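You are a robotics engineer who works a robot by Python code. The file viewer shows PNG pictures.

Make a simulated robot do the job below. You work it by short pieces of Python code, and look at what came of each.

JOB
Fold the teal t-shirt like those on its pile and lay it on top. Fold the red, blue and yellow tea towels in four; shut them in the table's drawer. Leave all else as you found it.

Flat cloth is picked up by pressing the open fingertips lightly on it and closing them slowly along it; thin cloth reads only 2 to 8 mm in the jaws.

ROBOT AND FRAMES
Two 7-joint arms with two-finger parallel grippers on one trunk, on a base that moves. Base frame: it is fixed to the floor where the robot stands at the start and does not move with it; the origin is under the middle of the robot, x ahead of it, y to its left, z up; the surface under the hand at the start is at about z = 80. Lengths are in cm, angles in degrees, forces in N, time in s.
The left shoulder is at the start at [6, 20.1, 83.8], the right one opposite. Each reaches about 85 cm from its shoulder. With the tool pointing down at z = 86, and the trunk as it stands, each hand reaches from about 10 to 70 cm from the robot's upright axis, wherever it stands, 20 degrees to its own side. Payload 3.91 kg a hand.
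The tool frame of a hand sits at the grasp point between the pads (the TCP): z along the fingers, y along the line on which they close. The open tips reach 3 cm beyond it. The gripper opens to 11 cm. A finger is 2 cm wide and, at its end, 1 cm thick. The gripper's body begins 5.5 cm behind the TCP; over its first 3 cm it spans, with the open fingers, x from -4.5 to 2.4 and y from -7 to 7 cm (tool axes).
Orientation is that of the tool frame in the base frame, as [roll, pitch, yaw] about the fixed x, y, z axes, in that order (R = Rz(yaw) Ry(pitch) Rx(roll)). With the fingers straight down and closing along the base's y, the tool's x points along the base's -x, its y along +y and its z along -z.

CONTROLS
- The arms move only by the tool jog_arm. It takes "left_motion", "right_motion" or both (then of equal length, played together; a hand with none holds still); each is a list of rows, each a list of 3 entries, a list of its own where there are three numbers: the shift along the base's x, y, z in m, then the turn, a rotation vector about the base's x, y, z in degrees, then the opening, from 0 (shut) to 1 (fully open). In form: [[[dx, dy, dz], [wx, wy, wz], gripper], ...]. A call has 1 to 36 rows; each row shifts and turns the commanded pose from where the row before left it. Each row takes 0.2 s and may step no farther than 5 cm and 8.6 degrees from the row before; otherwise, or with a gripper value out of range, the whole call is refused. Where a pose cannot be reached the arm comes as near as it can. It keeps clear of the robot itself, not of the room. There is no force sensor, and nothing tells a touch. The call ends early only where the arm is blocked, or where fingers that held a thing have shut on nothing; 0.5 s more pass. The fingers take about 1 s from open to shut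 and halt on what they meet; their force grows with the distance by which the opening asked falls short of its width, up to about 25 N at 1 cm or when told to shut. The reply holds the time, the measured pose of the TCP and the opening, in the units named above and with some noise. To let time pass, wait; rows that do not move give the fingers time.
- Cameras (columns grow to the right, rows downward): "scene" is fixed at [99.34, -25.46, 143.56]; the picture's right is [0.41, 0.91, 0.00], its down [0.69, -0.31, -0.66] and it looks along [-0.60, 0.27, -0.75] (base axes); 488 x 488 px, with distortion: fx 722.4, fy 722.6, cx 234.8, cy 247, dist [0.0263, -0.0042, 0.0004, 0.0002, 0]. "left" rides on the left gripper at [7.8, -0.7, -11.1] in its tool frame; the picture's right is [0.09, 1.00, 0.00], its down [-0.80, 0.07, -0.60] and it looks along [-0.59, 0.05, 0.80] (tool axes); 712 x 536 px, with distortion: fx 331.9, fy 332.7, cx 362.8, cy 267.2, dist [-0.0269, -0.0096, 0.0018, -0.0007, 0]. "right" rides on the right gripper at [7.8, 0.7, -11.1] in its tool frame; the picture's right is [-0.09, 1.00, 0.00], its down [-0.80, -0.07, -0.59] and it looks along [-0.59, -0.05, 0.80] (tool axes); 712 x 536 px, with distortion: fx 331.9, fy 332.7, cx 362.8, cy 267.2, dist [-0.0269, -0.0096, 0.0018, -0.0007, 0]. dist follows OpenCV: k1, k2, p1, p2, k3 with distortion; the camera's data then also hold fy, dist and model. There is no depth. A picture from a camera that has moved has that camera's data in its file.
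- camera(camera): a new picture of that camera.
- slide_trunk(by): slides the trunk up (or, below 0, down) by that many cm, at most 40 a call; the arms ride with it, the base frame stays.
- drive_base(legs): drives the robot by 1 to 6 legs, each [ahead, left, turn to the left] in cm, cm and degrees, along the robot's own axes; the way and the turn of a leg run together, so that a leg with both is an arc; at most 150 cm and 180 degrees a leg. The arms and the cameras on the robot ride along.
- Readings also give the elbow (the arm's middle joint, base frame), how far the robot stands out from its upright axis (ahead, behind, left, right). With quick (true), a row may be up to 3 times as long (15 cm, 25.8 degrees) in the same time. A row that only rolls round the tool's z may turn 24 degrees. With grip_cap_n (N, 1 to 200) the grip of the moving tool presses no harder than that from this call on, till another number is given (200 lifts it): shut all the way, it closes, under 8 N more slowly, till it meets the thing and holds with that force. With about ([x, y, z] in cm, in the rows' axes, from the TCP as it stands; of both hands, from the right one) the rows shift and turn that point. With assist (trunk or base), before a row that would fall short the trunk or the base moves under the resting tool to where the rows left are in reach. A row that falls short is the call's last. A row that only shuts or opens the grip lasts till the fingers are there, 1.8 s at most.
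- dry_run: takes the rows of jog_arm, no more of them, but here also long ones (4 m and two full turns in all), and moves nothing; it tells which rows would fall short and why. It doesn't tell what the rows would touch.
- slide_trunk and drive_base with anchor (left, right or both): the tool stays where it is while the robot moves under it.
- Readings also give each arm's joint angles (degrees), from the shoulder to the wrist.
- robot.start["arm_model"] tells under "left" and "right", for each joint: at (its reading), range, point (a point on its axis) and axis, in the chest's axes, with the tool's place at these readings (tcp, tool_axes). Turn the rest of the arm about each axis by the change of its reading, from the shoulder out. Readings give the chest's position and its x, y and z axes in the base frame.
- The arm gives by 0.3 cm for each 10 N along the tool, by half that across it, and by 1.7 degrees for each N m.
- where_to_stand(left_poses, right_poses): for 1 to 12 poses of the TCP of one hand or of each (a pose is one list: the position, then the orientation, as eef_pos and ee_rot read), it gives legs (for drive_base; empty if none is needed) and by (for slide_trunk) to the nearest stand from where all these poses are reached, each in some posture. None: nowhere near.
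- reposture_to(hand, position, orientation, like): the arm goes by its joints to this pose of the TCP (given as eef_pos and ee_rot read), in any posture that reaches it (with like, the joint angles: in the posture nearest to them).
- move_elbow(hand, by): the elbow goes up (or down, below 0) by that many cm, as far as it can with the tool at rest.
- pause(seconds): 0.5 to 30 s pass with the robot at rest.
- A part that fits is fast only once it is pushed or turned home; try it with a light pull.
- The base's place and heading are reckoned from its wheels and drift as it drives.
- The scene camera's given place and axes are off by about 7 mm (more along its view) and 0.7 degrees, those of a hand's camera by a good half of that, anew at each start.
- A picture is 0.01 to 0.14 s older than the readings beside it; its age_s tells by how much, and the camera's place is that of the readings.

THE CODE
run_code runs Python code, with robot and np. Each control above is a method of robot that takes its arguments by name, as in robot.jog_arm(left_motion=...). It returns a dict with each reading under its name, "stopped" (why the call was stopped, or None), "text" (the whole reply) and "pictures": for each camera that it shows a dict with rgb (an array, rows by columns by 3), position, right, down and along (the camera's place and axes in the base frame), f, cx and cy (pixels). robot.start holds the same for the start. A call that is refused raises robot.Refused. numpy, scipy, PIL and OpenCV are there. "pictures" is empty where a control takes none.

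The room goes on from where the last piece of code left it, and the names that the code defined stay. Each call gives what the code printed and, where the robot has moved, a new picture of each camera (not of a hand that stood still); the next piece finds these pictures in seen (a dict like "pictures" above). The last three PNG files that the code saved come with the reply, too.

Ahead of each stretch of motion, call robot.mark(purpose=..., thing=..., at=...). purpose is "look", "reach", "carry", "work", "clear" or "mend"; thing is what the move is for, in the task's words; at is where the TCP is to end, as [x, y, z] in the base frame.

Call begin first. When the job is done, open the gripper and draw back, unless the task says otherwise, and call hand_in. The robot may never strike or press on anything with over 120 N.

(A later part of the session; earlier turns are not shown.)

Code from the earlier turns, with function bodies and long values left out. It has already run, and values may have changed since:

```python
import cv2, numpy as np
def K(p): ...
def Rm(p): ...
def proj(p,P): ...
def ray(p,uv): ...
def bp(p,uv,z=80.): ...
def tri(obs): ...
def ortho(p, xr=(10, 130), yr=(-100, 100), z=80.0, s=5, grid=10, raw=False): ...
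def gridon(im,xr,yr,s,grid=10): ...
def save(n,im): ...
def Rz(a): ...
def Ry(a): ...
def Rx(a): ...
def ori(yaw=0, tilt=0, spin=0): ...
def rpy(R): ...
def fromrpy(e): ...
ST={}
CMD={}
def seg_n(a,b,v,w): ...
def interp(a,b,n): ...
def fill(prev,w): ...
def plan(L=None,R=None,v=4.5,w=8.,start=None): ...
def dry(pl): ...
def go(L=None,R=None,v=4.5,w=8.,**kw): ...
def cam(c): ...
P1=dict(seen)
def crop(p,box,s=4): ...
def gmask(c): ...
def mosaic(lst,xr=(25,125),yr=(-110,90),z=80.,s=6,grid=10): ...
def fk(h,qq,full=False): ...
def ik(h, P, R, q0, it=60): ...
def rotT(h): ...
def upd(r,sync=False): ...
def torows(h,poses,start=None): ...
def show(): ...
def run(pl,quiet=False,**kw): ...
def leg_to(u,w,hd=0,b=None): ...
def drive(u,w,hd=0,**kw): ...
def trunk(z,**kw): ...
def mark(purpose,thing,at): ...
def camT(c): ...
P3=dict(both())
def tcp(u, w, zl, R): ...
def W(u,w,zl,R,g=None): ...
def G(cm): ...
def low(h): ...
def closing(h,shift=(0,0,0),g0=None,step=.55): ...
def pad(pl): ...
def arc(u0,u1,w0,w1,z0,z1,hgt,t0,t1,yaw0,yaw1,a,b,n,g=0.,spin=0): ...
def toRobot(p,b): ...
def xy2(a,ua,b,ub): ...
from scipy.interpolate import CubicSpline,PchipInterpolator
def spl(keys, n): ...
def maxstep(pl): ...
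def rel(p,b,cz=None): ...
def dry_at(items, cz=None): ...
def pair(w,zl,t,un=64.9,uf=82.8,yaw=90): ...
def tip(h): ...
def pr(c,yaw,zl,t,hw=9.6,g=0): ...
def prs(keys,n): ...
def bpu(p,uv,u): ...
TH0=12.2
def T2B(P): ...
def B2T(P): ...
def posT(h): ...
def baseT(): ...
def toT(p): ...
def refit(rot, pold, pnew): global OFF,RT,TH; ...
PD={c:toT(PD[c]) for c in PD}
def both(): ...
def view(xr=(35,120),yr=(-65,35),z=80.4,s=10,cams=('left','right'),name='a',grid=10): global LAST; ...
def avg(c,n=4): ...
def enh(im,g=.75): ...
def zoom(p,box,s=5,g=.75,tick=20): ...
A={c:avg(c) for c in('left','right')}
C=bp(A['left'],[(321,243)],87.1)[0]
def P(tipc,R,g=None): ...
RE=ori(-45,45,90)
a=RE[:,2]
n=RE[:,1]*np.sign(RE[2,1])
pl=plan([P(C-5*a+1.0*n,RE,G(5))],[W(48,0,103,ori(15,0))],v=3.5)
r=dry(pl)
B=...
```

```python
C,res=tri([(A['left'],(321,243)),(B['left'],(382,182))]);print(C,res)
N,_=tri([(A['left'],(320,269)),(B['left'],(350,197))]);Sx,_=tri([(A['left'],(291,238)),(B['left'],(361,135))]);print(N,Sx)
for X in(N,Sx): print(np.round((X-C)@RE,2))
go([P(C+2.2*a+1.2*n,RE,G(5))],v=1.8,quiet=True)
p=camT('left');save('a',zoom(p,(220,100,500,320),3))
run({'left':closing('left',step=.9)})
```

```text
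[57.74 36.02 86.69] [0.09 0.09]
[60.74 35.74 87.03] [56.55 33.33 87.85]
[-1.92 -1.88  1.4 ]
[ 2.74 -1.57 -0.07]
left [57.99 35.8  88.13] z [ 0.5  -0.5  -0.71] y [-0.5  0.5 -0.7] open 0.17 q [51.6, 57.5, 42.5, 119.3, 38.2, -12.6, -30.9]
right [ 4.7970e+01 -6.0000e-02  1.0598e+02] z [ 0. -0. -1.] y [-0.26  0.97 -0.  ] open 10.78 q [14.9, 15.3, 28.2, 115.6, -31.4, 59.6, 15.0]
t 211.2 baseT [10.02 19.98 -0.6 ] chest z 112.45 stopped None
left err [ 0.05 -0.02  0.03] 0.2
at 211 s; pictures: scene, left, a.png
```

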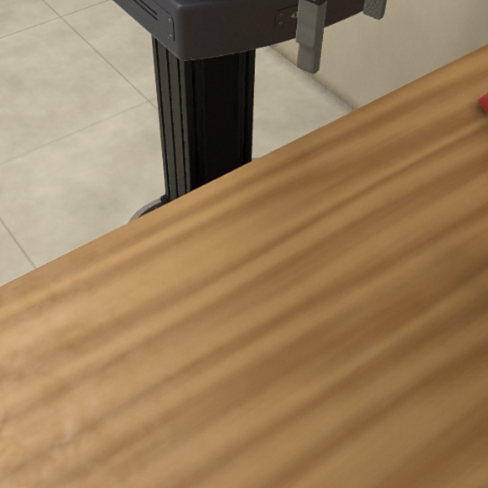

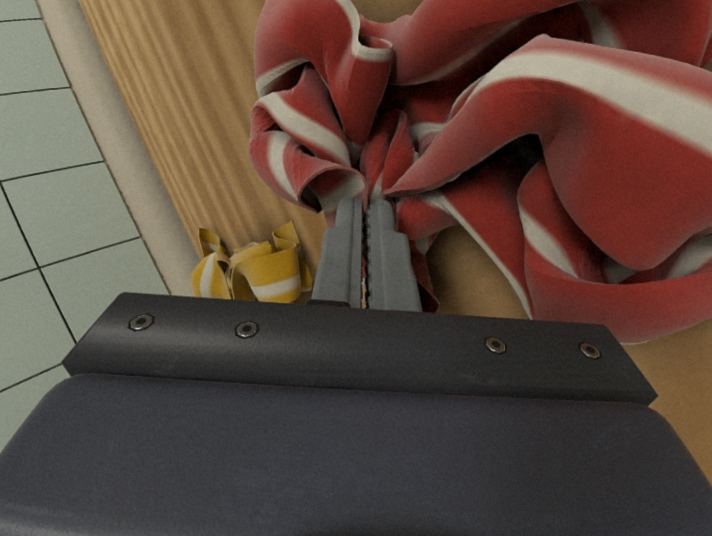

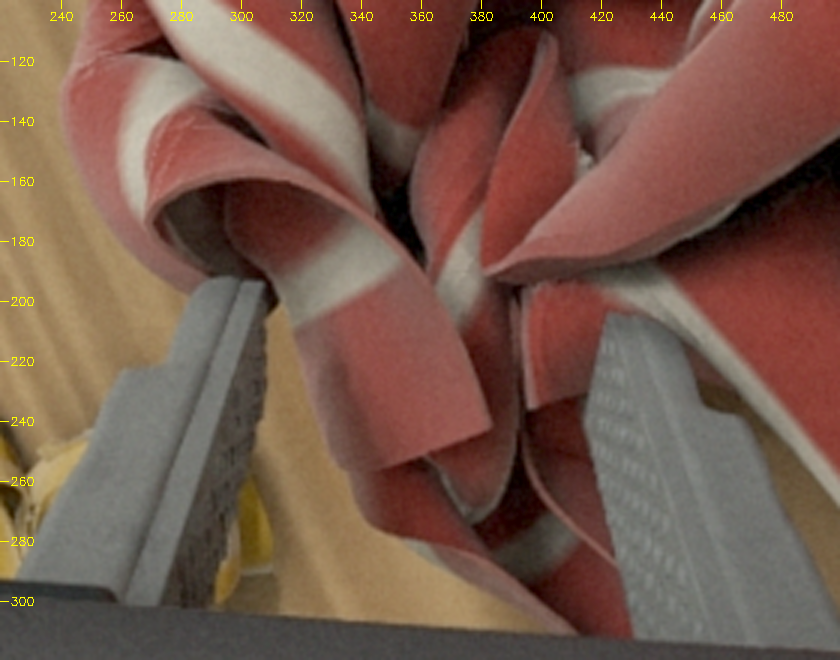

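```python
mark('work','red tea towel',[55,2,160])
pl=plan([P((59,35,110),ori(-45,48,90)),P((59,32,140),ori(-40,65,90)),P((59,30,162),ori(-35,85,90))],[W(45,-4,108,ori(25,15)),W(42,-4,112,ori(40,40)),W(40,-3,118,ori(55,62),G(8))],v=3.5);r=dry(pl)
if 'every row' in r['text']:
    run(pl,quiet=True);drive(7,-8,0);robot.pause(seconds=1)
```

```text
dry 23 rows step 1 : every row is in reach
left [ 53.25   4.37 162.26] z [ 0.82 -0.56 -0.09] y [-0.07  0.05 -1.  ] open 0.17 q [8.0, 0.7, 40.9, 58.8, -2.8, 46.5, 75.0]
right [ 35.43 -32.5  120.23] z [ 0.5   0.73 -0.46] y [-0.82  0.57 -0.  ] open 7.98 q [3.1, -26.6, -28.4, 127.5, 35.6, 68.3, -103.6]
t 219.7 baseT [ 7.22 -7.67 -0.5 ] chest z 112.43 stopped None
at 222 s; pictures: scene, right, left
```

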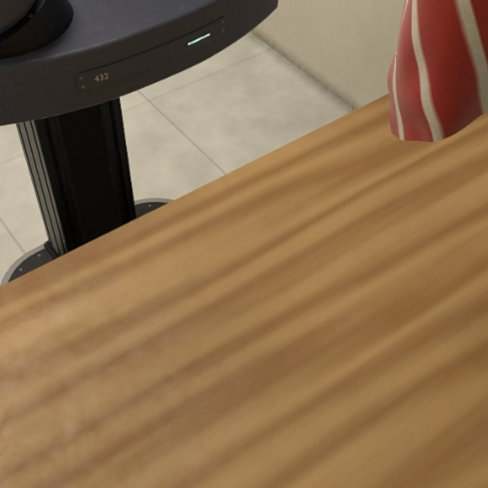

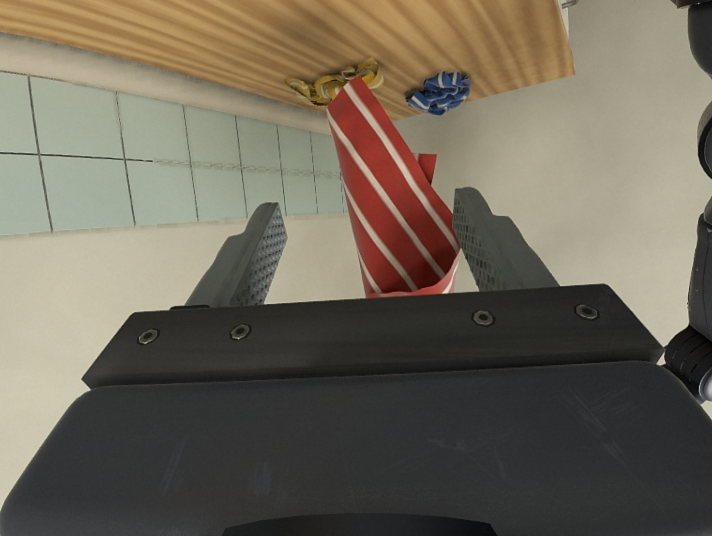

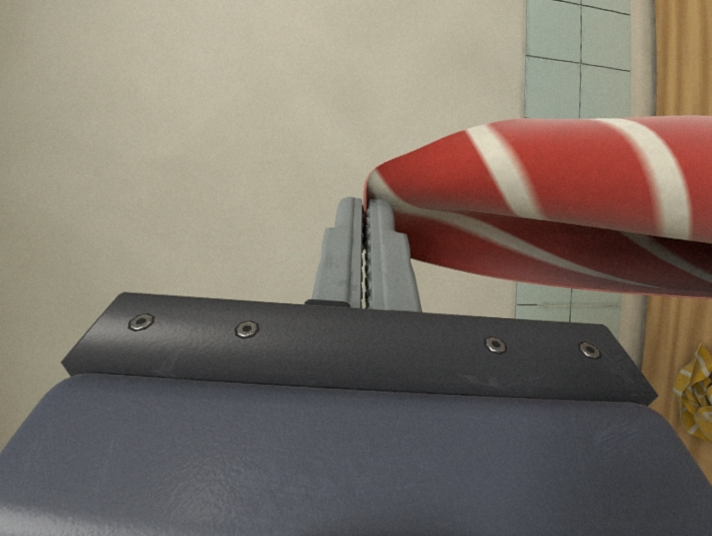

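```python
A={c:avg(c) for c in('left','right')};S=camT('scene')
save('a',zoom(A['right'],(300,60,500,310),4)[::-1,::-1].copy())
def bpv(p,uv,X):
    # intersect with the vertical plane through X that faces the camera
    n=np.array(X,float)-p['position'];n[2]=0;n/=np.linalg.norm(n);d=ray(p,uv);t=((np.array(X)-p['position'])@n)/(d@n);return np.round(p['position']+d*t[:,None],1)
print(A['right']['position']);print(bpv(A['right'],[(357,76),(437,154),(368,295),(450,293),(328,110),(460,250)],(57,2,120)))
save('b',zoom(S,(360,0,488,160),5))
```

```text
[ 27.22182949 -43.17629699 118.56      ]
[[ 5.910e+01  6.000e-01  9.710e+01]
 [ 4.950e+01  7.000e+00  1.098e+02]
 [ 5.990e+01  1.000e-01  1.315e+02]
 [ 4.850e+01  7.600e+00  1.320e+02]
 [ 6.320e+01 -2.100e+00  1.017e+02]
 [ 4.700e+01  8.600e+00  1.250e+02]]
at 228 s; pictures: a.png, b.png
```

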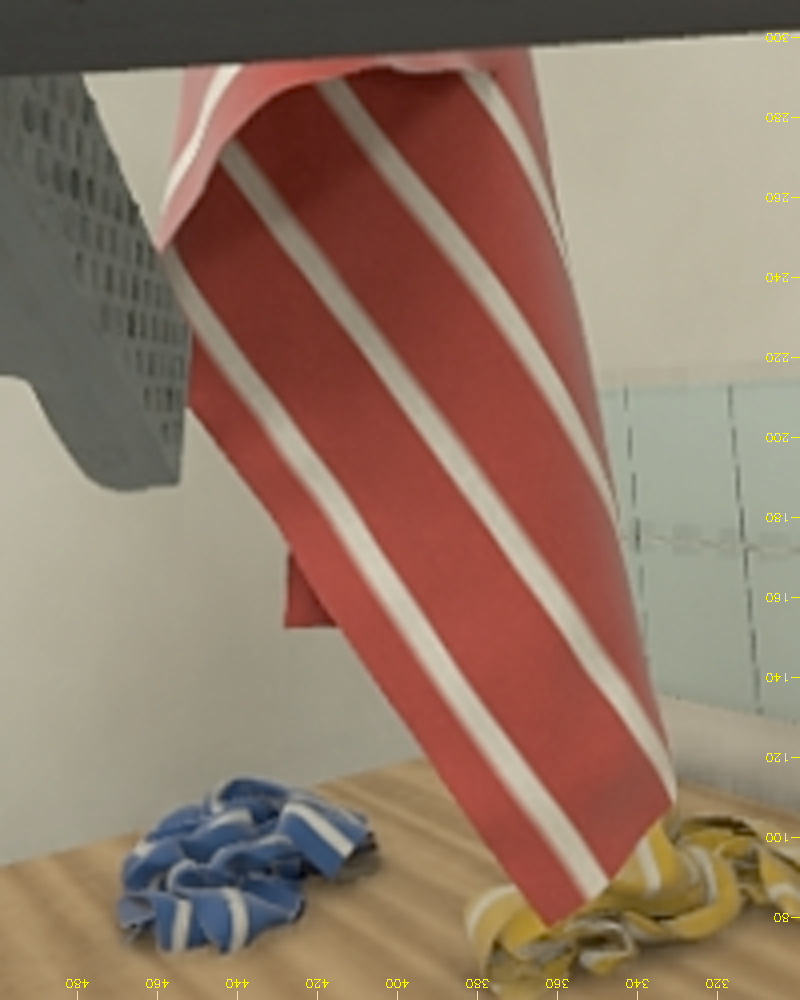

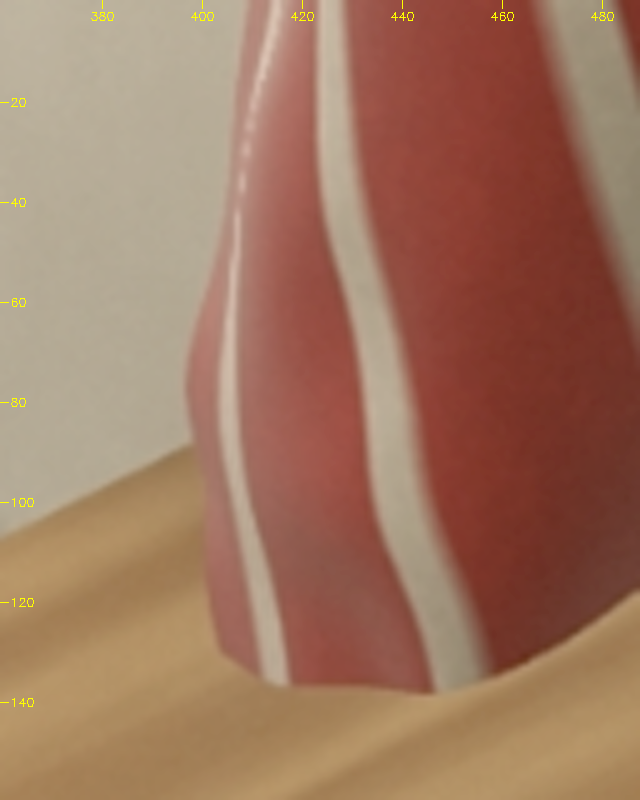

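```python
mark('reach','red tea towel',[55,-6,129])
pl=plan(None,[P((49,-24,129),ori(78,78),G(6))],v=3.5);r=dry(pl)
if 'every row' in r['text']:
    run(pl);B={'right':avg('right')};save('a',zoom(B['right'],(200,0,520,310),3)[::-1,::-1].copy())
```

```text
dry 5 rows step 1 : every row is in reach
left [ 53.23   4.41 162.27] z [ 0.82 -0.56 -0.09] y [-0.07  0.05 -1.  ] open 0.17 q [8.0, 0.6, 40.8, 58.8, -2.7, 46.5, 75.0]
right [ 48.36 -26.87 129.7 ] z [ 0.2   0.96 -0.21] y [-0.98  0.2  -0.  ] open 5.98 q [-9.6, 4.6, -29.4, 99.0, 60.0, 88.9, -109.5]
t 229.5 baseT [ 7.22 -7.67 -0.5 ] chest z 112.43 stopped None
right err [-0.03  0.    0.08] 0.3
at 230 s; pictures: scene, right, a.png
```

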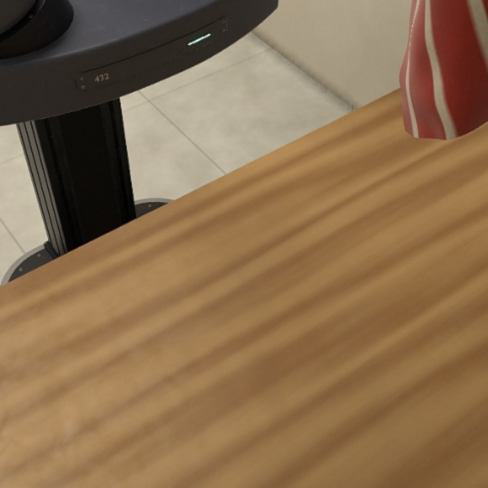

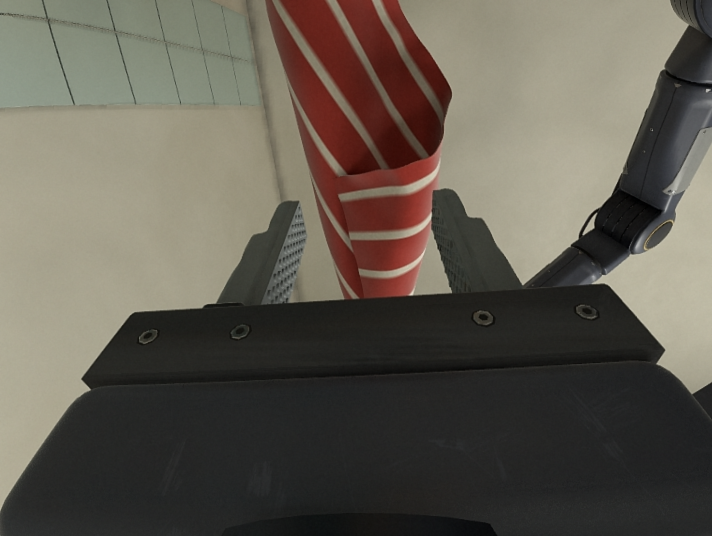

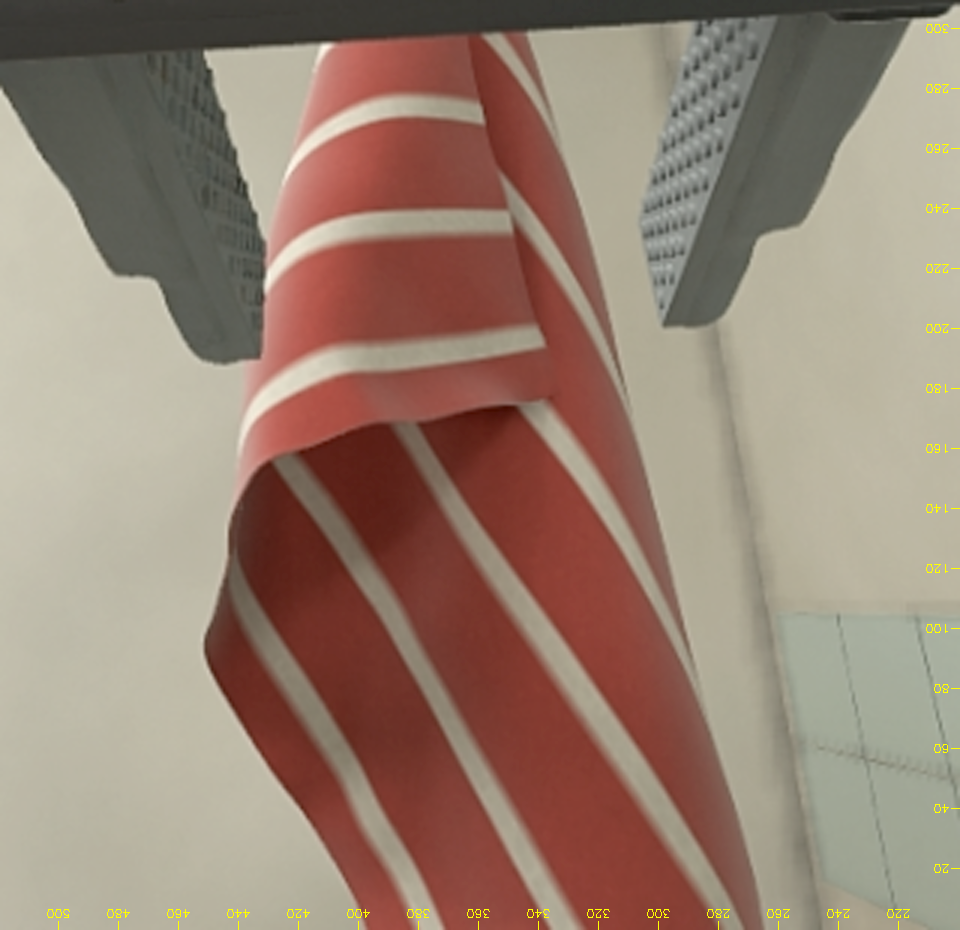

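```python
ims=[]
for i in range(4):
    robot.pause(seconds=.5);p=camT('right');ims.append(zoom(p,(300,120,460,260),2))
save('a',np.hstack(ims));B={'right':p}
save('b',zoom(A['right'],(350,240,470,305),8))
C,res=tri([(A['right'],(375,291)),(B['right'],(335,177))]);print(C,res)
print(tri([(A['right'],(410,293)),(B['right'],(385,168))]),tri([(A['right'],(460,250)),(B['right'],(442,135))]))
```

```text
[ 58.12  -0.24 130.57] [0.05 0.05]
(array([ 51.97,   0.17, 130.21]), array([0.37, 0.37])) (array([ 45.94,   6.31, 125.91]), array([1.18, 1.18]))
at 232 s; pictures: scene, a.png, b.png
```

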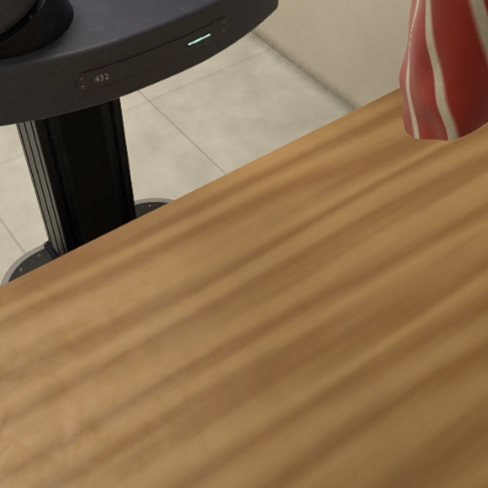

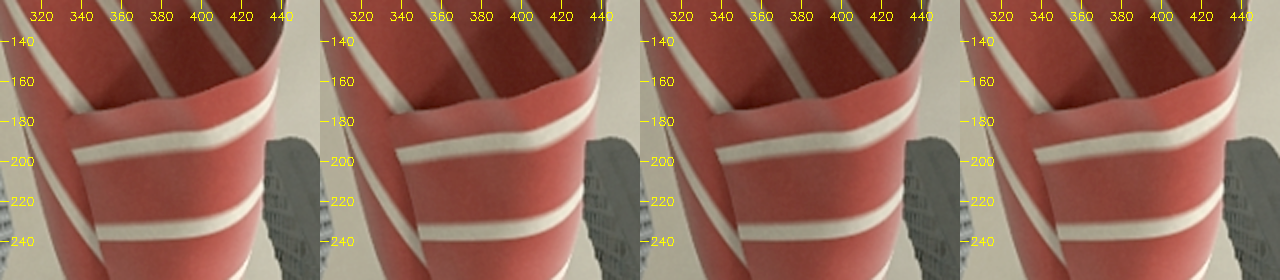

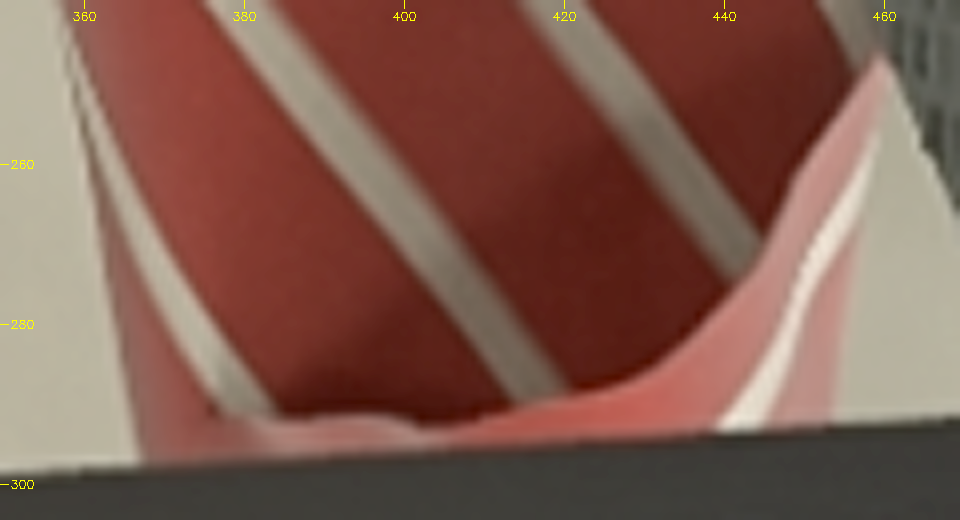

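```python
RG=ori(85,136,-90);a=RG[:,2];T=np.array([55.7,.1,132.8]);print(np.round(RG,2))
pl=plan(None,[P((53,-14,125),ori(82,110,-50),G(5)),P(T-7*a,RG,G(4.2))],v=3);r=dry(pl)
if 'every row' in r['text']:
    run(pl);D={'right':avg('right')};save('a',zoom(D['right'],(200,40,520,310),3));print(proj(D['right'],C))
```

```text
[[-1.   -0.06  0.06]
 [ 0.09 -0.72  0.69]
 [-0.    0.69  0.72]]
dry 15 rows step 1 : every row is in reach
left [ 53.33   4.48 162.24] z [ 0.82 -0.56 -0.09] y [-0.07  0.05 -1.  ] open 0.17 q [8.0, 0.6, 40.9, 58.8, -2.8, 46.6, 75.1]
right [ 55.04  -6.89 125.56] z [0.06 0.69 0.72] y [-0.06 -0.71  0.7 ] open 4.23 q [-1.4, 47.6, 9.1, 101.5, 108.9, 101.0, -62.0]
t 236.5 baseT [ 7.22 -7.67 -0.5 ] chest z 112.41 stopped None
right err [-0.05 -0.07 -0.05] 0.2
[343.9344743 219.6250424]
at 236 s; pictures: scene, right, a.png
```

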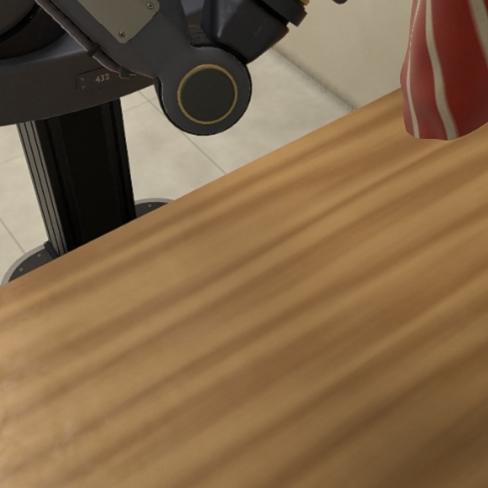

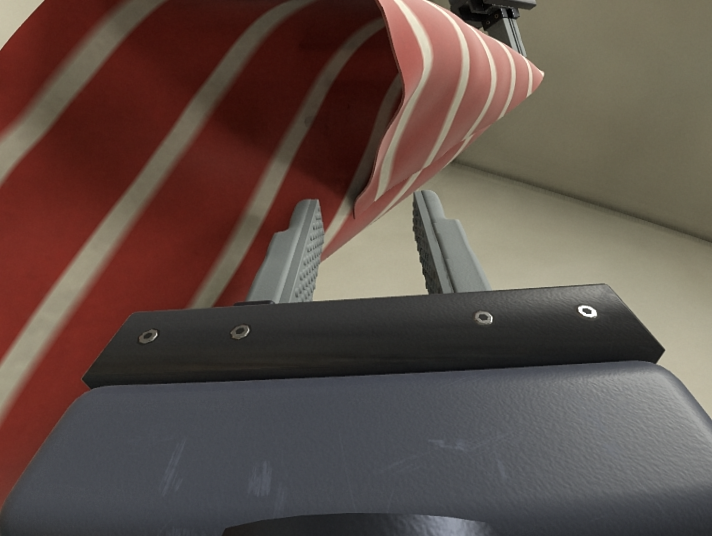

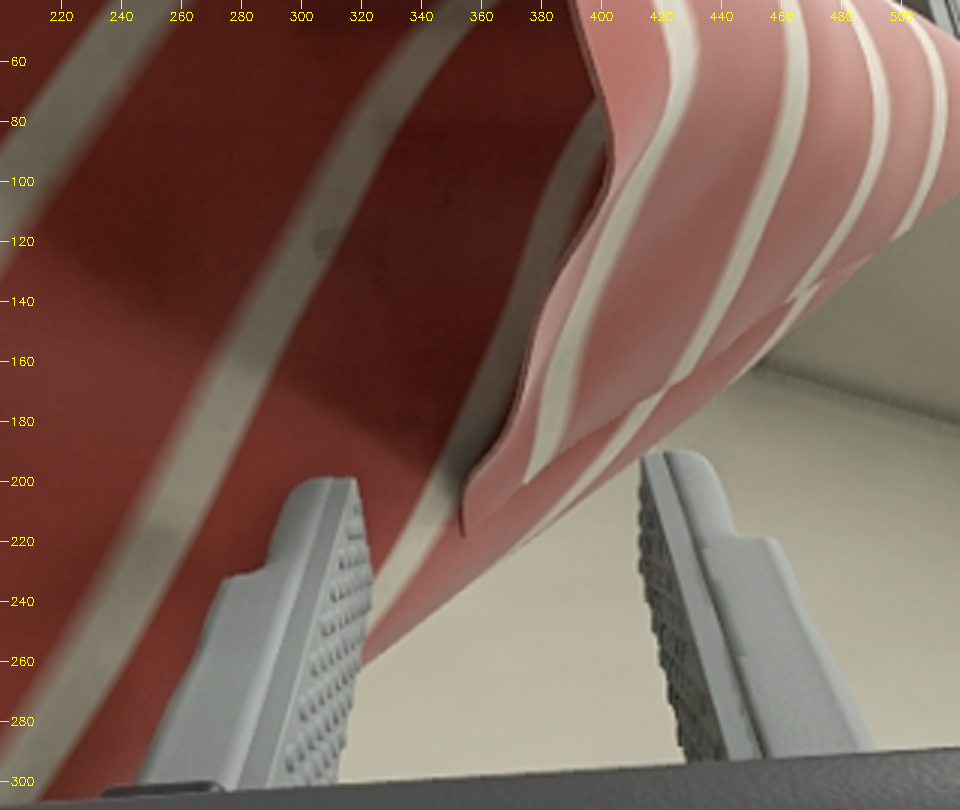

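```python
C,res=tri([(B['right'],(334.5,177)),(D['right'],(355,219))]);print(C,res)
print(tri([(B['right'],(338,197)),(D['right'],(375,201))]))
def edgetri(p1,poly1,p2,poly2):
    # for each point of poly1 find the best match along poly2
    q=np.array(poly2,float);t=np.linspace(0,len(q)-1,200);qq=np.c_[np.interp(t,range(len(q)),q[:,0]),np.interp(t,range(len(q)),q[:,1])]
    d2=ray(p2,qq);out=[]
    for uv in poly1:
        d1=ray(p1,[uv])[0];nn=np.cross(d1,d2);dist=np.abs(nn@(p2['position']-p1['position']))/np.linalg.norm(nn,axis=1)
        i=dist.argmin();out.append(np.r_[tri([(p1,uv),(p2,qq[i])])[0],round(dist[i],2)])
    return np.array(out)
E=edgetri(B['right'],[(345,175),(355,174),(365,171),(380,168),(395,167)],D['right'],[(355,219),(354,205),(368,183),(379,147),(403,100),(392,40)]);print(E)
```

```text
[ 57.67  -1.43 130.41] [0.14 0.14]
(array([ 57.67,  -0.86, 132.89]), array([0.18, 0.18]))
[[ 5.6410e+01 -1.7600e+00  1.3012e+02  1.0000e-02]
 [ 5.4960e+01 -2.7300e+00  1.2991e+02  1.0000e-02]
 [ 5.3570e+01 -3.7100e+00  1.2951e+02  1.0000e-02]
 [ 5.1740e+01 -4.6700e+00  1.2915e+02  2.0000e-02]
 [ 5.0050e+01 -5.7600e+00  1.2898e+02  0.0000e+00]]
at 236 s; pictures: none, as the robot has not moved
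```

```python
RG=ori(93,137,-90);a=RG[:,2];T=np.array([55.6,-1.7,132.3])
pl=plan(None,[P(T,RG,G(4.2))],v=1.2);r=dry(pl)
if 'every row' in r['text']:
    run(pl);D={'right':avg('right')};save('a',zoom(D['right'],(220,80,520,320),3))
```

```text
dry 5 rows step 1 : every row is in reach
left [ 53.33   4.51 162.24] z [ 0.82 -0.56 -0.09] y [-0.07  0.05 -1.  ] open 0.17 q [8.0, 0.6, 40.9, 58.8, -2.8, 46.6, 75.1]
right [ 55.68  -3.75 130.18] z [-0.04  0.68  0.73] y [ 0.04 -0.73  0.68] open 4.23 q [-4.9, 47.3, 12.7, 93.6, 108.9, 97.4, -51.3]
t 237.9 baseT [ 7.22 -7.67 -0.5 ] chest z 112.41 stopped None
right err [-0.02 -0.01  0.07] 0.3
at 239 s; pictures: scene, right, a.png
```

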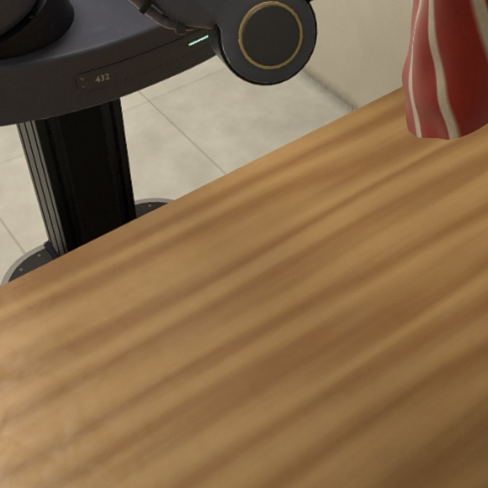

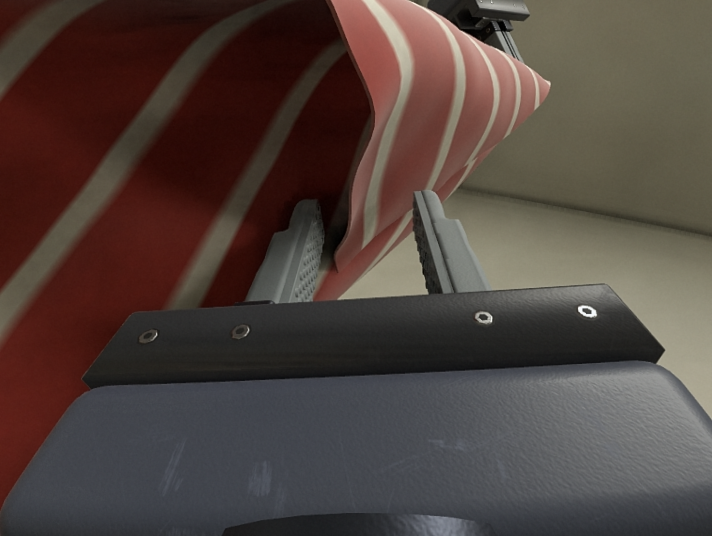

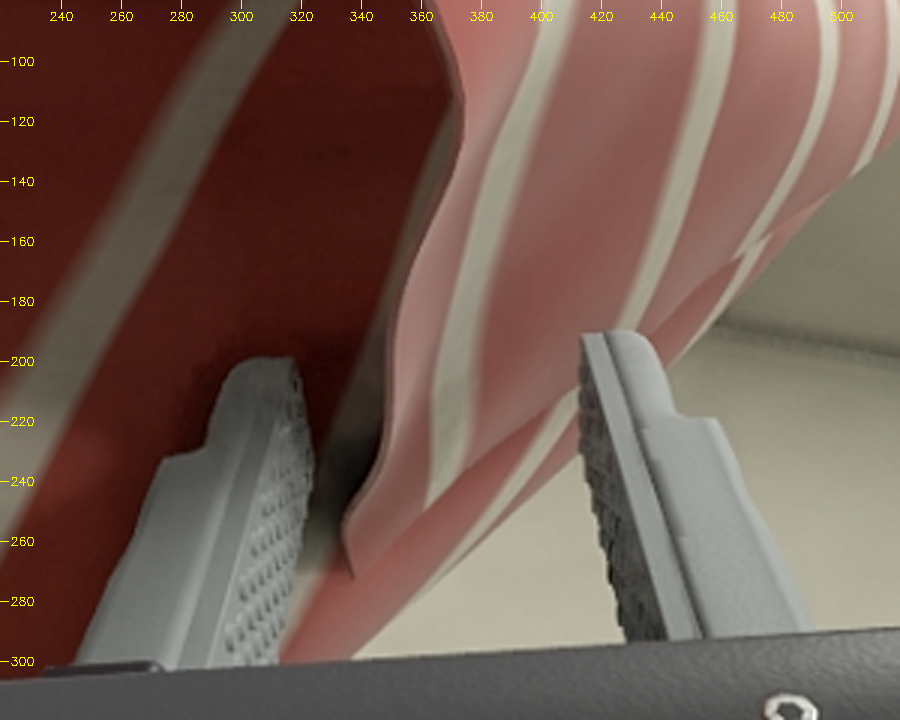

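```python
def intool(h,p,uv,xs):
    R=rotT(h);o=(p['position']-posT(h))@R;d=ray(p,uv)@R
    return [np.round(o+d*((x-o[0])/d[:,0])[:,None],1) for x in xs]
print(proj(D['right'],C),np.round((C-posT('right'))@rotT('right'),1))
for r_ in intool('right',D['right'],[(337,272),(334,255),(347,232),(352,185),(362,248)],(-3,-2,-1,0,1)): print(r_.tolist())
```

```text
[336.71441618 278.12856053] [-2.1 -1.5  1.7]
[[-3.0, -1.7, 3.3], [-3.0, -2.0, 5.0], [-3.0, -1.3, 7.6], [-3.0, -1.2, 15.2], [-3.0, -0.3, 5.5]]
[[-2.0, -1.5, 2.0], [-2.0, -1.7, 3.5], [-2.0, -1.1, 5.8], [-2.0, -1.0, 12.8], [-2.0, -0.2, 4.0]]
[[-1.0, -1.2, 0.7], [-1.0, -1.5, 2.1], [-1.0, -0.9, 4.1], [-1.0, -0.8, 10.4], [-1.0, -0.1, 2.5]]
[[0.0, -1.0, -0.6], [0.0, -1.2, 0.6], [0.0, -0.7, 2.4], [0.0, -0.7, 8.0], [0.0, -0.0, 1.0]]
[[1.0, -0.8, -2.0], [1.0, -1.0, -0.9], [1.0, -0.5, 0.7], [1.0, -0.5, 5.5], [1.0, 0.1, -0.6]]
at 239 s; pictures: none, as the robot has not moved
```

```python
run({'right':closing('right',shift=(0.2,.3,.8),step=.9)})
if ST['right_opening']>.08:
    mark('work','red tea towel',[50,-10,135])
    go(None,[P((53,-9,135),ori(90,125,-90))],v=2)
```

```text
left [ 53.34   4.49 162.23] z [ 0.82 -0.56 -0.09] y [-0.07  0.05 -1.  ] open 0.17 q [8.0, 0.6, 40.9, 58.8, -2.8, 46.6, 75.1]
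right [ 55.82  -3.49 130.9 ] z [-0.04  0.68  0.73] y [ 0.04 -0.73  0.68] open 0.21 q [-5.3, 46.8, 13.0, 93.2, 109.5, 96.4, -50.5]
t 240.0 baseT [ 7.22 -7.67 -0.5 ] chest z 112.41 stopped None
right err [-0.09 -0.05 -0.01] 0.2
left [ 53.35   4.46 162.23] z [ 0.82 -0.56 -0.09] y [-0.07  0.05 -1.  ] open 0.17 q [8.0, 0.6, 40.9, 58.8, -2.8, 46.6, 75.1]
right [ 52.93 -11.48 133.19] z [-0.    0.82  0.57] y [ 0.   -0.57  0.82] open 0.21 q [1.8, 29.6, 7.6, 102.4, 101.3, 94.3, -41.8]
t 241.9 baseT [ 7.22 -7.67 -0.5 ] chest z 112.41 stopped None
right err [-0.07 -0.03 -0.09] 0.3
at 242 s; pictures: scene, right
```

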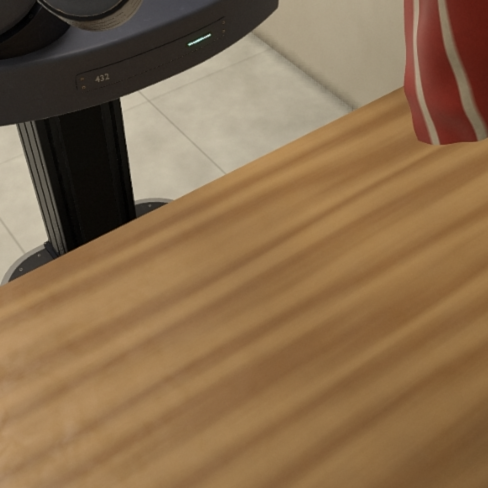

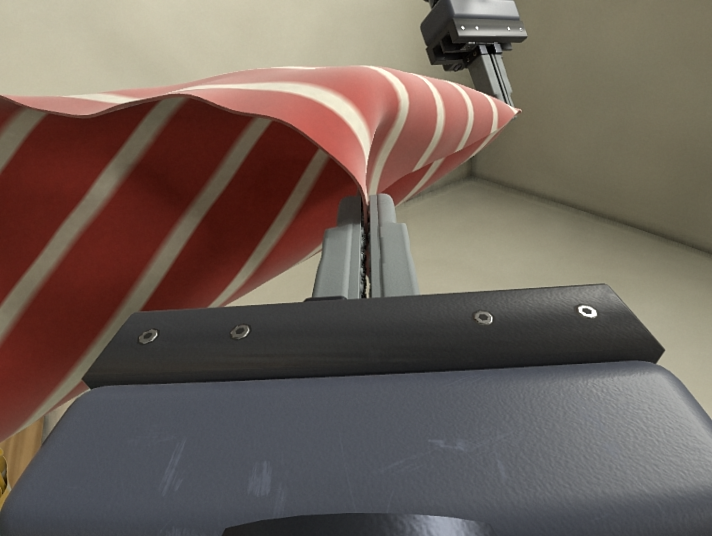

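```python
def HL(roll=0,lean=35): return Ry(-roll)@ori(90,-lean)
def HR(roll=0,lean=50): return Ry(-roll)@ori(90,lean)
def tipc(h): return CMD[h][0]+3*CMD[h][1][:,2]
pl=plan([P((54,7,138),HL())],[P((54,-22.5,138),HR())],v=2,w=6.5);r=dry(pl)
print([round(np.linalg.norm(l[0]+3*l[1][:,2]-r_[0]-3*r_[1][:,2]),1) for l,r_ in zip(pl['left'],pl['right'])])
if 'every row' in r['text']: run(pl)
```

```text
dry 18 rows step 1 : every row is in reach
[np.float64(28.5), np.float64(27.5), np.float64(26.6), np.float64(25.8), np.float64(25.2), np.float64(24.7), np.float64(24.4), np.float64(24.2), np.float64(24.1), np.float64(24.2), np.float64(24.4), np.float64(24.8), np.float64(25.3), np.float64(25.9), np.float64(26.7), np.float64(27.5), np.float64(28.5), np.float64(29.5)]
left [ 53.97   8.93 140.54] z [-0.   -0.57 -0.82] y [-1. -0.  0.] open 0.17 q [5.1, 25.1, 33.9, 40.1, -0.5, 112.0, 115.5]
right [ 53.87 -24.84 139.93] z [-0.    0.77 -0.64] y [-1.  0.  0.] open 0.21 q [-5.8, 19.8, -4.8, 50.0, 33.3, 106.7, -78.1]
t 250.0 baseT [ 7.22 -7.67 -0.5 ] chest z 112.41 stopped None
left err [-0.03  0.21  0.08] 0.1
right err [-0.13 -0.05  0.  ] 0.2
at 250 s; pictures: scene, right, left
```

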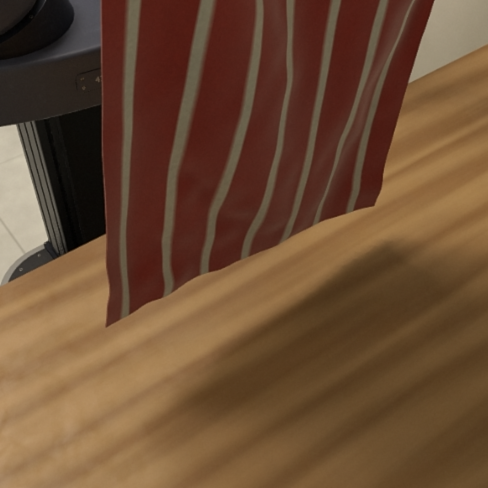

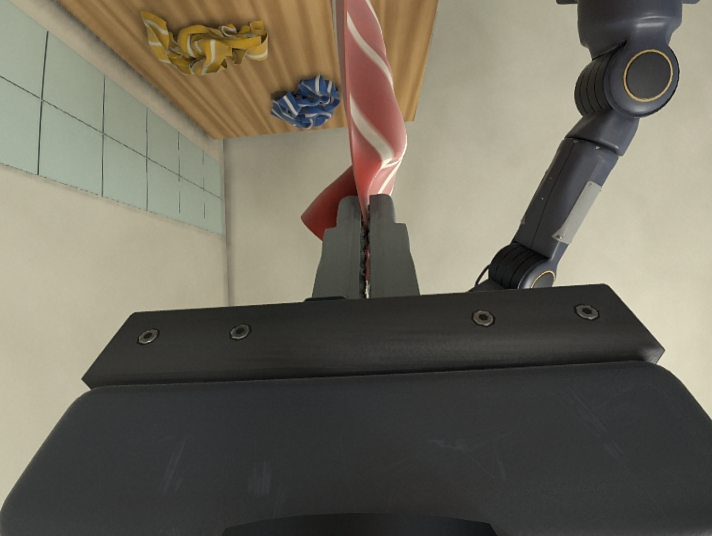

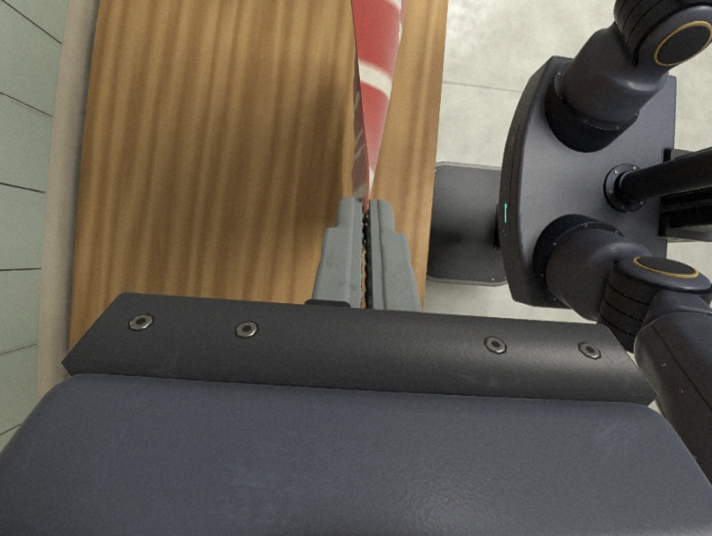

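```python
S=camT('scene');L=camT('left');R_=camT('right')
for u in(52,54,56): print(u,bpu(S,[(106,327),(376,206)],u))
print(proj(L,[[54,9,84],[54,-25,84]]))
save('a',zoom(R_,(270,60,450,270),4))
```

```text
52 [[ 52.  -32.   86.3]
 [ 52.    4.5  80.8]]
54 [[ 54.  -32.7  89.2]
 [ 54.    2.   84. ]]
56 [[ 56.  -33.4  92.1]
 [ 56.   -0.5  87.2]]
[[348.60089888 258.63691426]
 [360.14894525  97.58036147]]
at 252 s; pictures: a.png
```

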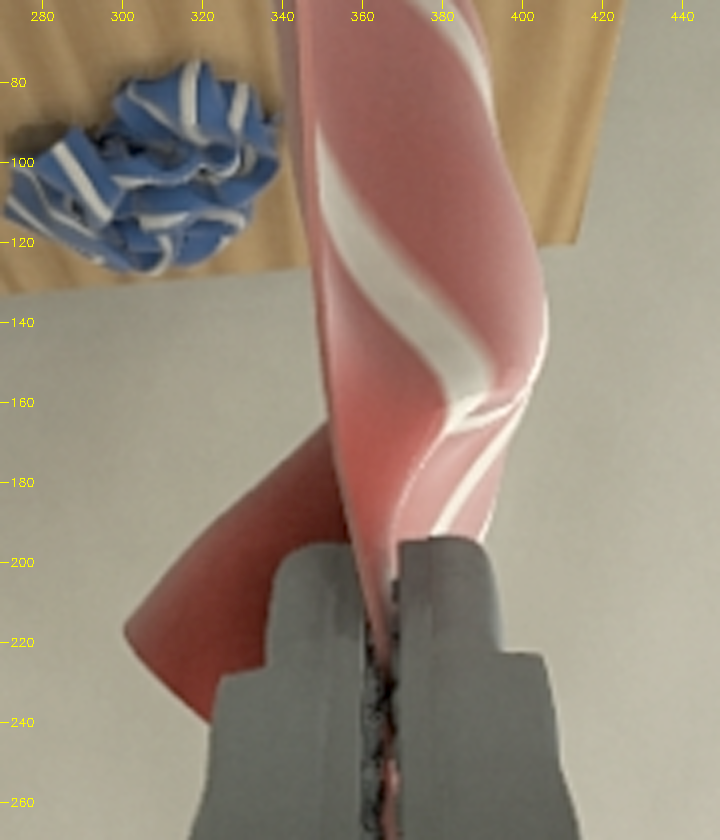

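```python
def led(p):
    im=p['rgb'].astype(int);m=(im[...,1]>170)&(im[...,1]-im[...,0]>25);m[:, :]&=True
    n,lab,st,ce=cv2.connectedComponentsWithStats(m.astype(np.uint8));
    return [(tuple(np.round(ce[i],1)),st[i,4]) for i in range(1,n) if st[i,4]>12]
l0=led(P1['scene']);l1=led(S);print(l0,l1)
X0=bp(toT(P1['scene']),[l0[0][0]],108.7-20.4)[0];LED=Rz(-(0.2-TH0))@(X0-np.array([.19,.01,0])@Rz(TH0));print(LED)
def drift(S,i=0):
    X=bp(S,[led(S)[i][0]],ST['chest position'][2]-20.4)[0];b=baseT();Y=Rz(b[2])@LED+[b[0],b[1],0];return np.round((Y-X)[:2],2)
print('hand frame minus scene frame',drift(S))
print(bp(L,[(447,3),(436,170),(428,290)],80))
```

```text
[((np.float64(200.2), np.float64(33.8)), np.int32(33))] []
[17.44304522  5.77314771 88.3       ]
Traceback (most recent call last):
  File "code62", line 10, in <module>
    print('hand frame minus scene frame',drift(S))
                                         ~~~~~^^^
  File "code62", line 9, in drift
    X=bp(S,[led(S)[i][0]],ST['chest position'][2]-20.4)[0];b=baseT();Y=Rz(b[2])@LED+[b[0],b[1],0];return np.round((Y-X)[:2],2)
            ~~~~~~^^^
IndexError: list index out of range
at 252 s; pictures: none, as the robot has not moved
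```

```python
def drift(S,uv=None):
    X=bp(S,[uv or led(S)[0][0]],ST['chest position'][2]-20.4)[0];b=baseT();Y=Rz(b[2])@LED+[b[0],b[1],0];return np.round((Y-X)[:2],2)
print(drift(S,(199,39.5)))
print(bp(L,[(447,3),(436,170),(428,290)],80))
save('a',zoom(L,(320,0,430,230),5))
```

```text
[0.38 0.  ]
[[ 35.77 -50.83  80.  ]
 [ 35.71 -12.36  80.  ]
 [ 35.48  14.79  80.  ]]
at 252 s; pictures: a.png
```

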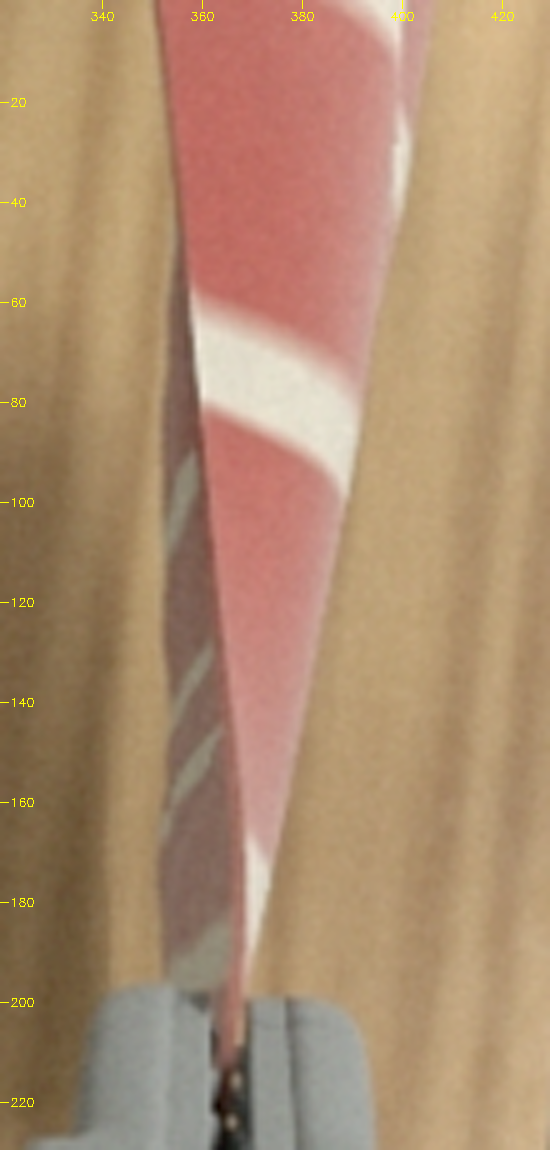

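```python
S=camT('scene');save('a',S['rgb'])
def pair2(u,wc,z,roll,sp=30.5,ll=35,lr=55,g=0,du=0): return P((u+du/2,wc+sp/2,z),HL(roll,ll),g),P((u-du/2,wc-sp/2,z),HR(roll,lr),g)
b1=(12,-30,0)
dry_at([(b1,*pair2(44,-30,137,0)),(b1,*pair2(55,-30,127,-10)),(b1,*pair2(68,-30,114,-10)),(b1,*pair2(76,-30,106,0)),(b1,*pair2(65,-30,101,25)),(b1,*pair2(50,-30,84,48))])
```

```text
dry 6 rows step 1 : every row is in reach
at 252 s; pictures: scene, a.png
```

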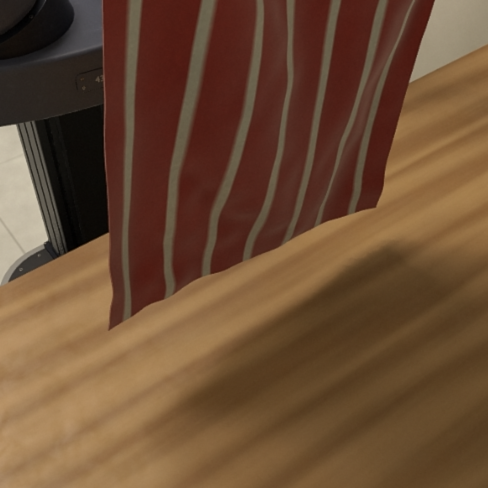

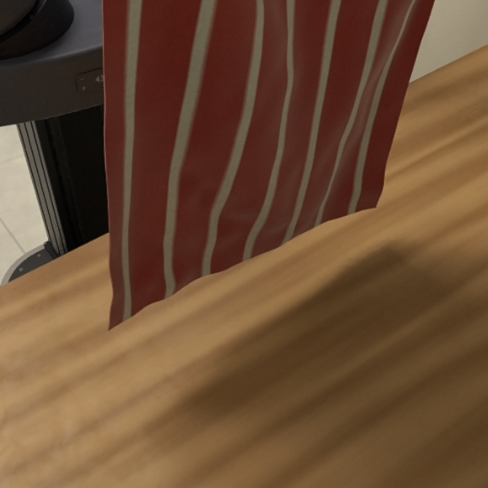

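```python
def prs2(keys,n):
    k=np.array(keys,float);f=PchipInterpolator(np.arange(len(k)),k);L=[];R=[]
    for x in f(np.linspace(0,len(k)-1,n+1)[1:]):
        l,r=pair2(*x);L.append(list(l));R.append(list(r))
    return {'left':L,'right':R}
mark('work','red tea towel',[75,-24,108])
drive(12,-23,0);wc=(tipc('left')[1]+tipc('right')[1])/2;u0=tipc('left')[0];print(u0,wc)
pl=prs2([(u0,wc,138,0,29.5,35,50),(44,wc,138,0,31,38,68),(50,wc,132,-5,31.5,38,70),(60,wc,122,-10,31.5,38,70),(69,wc,113,-10,31.5,38,70),(75,wc,107,-5,31.5,38,68)],34);print(maxstep(pl));r=dry(pl)
if 'every row' in r['text']:
    run(pl);S=camT('scene');save('b',mosaic([('scene',S)],(35,90),(-55,5),80.3,12));view(xr=(35,100),yr=(-55,15),s=12)
```

```text
left [ 58.63  -5.96 140.46] z [ 0.   -0.57 -0.82] y [-1.   -0.01  0.  ] open 0.17 q [5.1, 25.1, 33.9, 40.3, -0.5, 111.9, 115.5]
right [ 58.8  -39.68 139.89] z [-0.01  0.77 -0.64] y [-1.   -0.01  0.  ] open 0.21 q [-5.8, 19.9, -4.8, 50.0, 33.3, 106.8, -78.1]
t 253.5 baseT [ 11.77 -22.75   0.3 ] chest z 112.41 stopped None
58.635207991191486 -22.526534463204264
{'left': (np.float64(3.5), np.float64(1.1)), 'right': (np.float64(3.7), np.float64(3.6))}
dry 34 rows step 1 : every row is in reach
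left [ 75.22  -4.87 109.38] z [-0.07 -0.61 -0.79] y [-1.    0.    0.09] open 0.17 q [12.9, 56.3, 23.3, 41.5, -1.2, 88.3, 93.5]
right [ 75.08 -41.04 108.08] z [-0.04  0.93 -0.38] y [-1.   -0.    0.09] open 0.21 q [11.0, 60.0, -9.9, 44.7, 53.0, 95.1, -108.1]
t 261.7 baseT [ 11.77 -22.75   0.3 ] chest z 112.43 stopped None
left err [0.02 0.06 0.02] 0.1
right err [-0.02  0.02 -0.04] 0.3
at 263 s; pictures: scene, right, left, b.png, a.png
```

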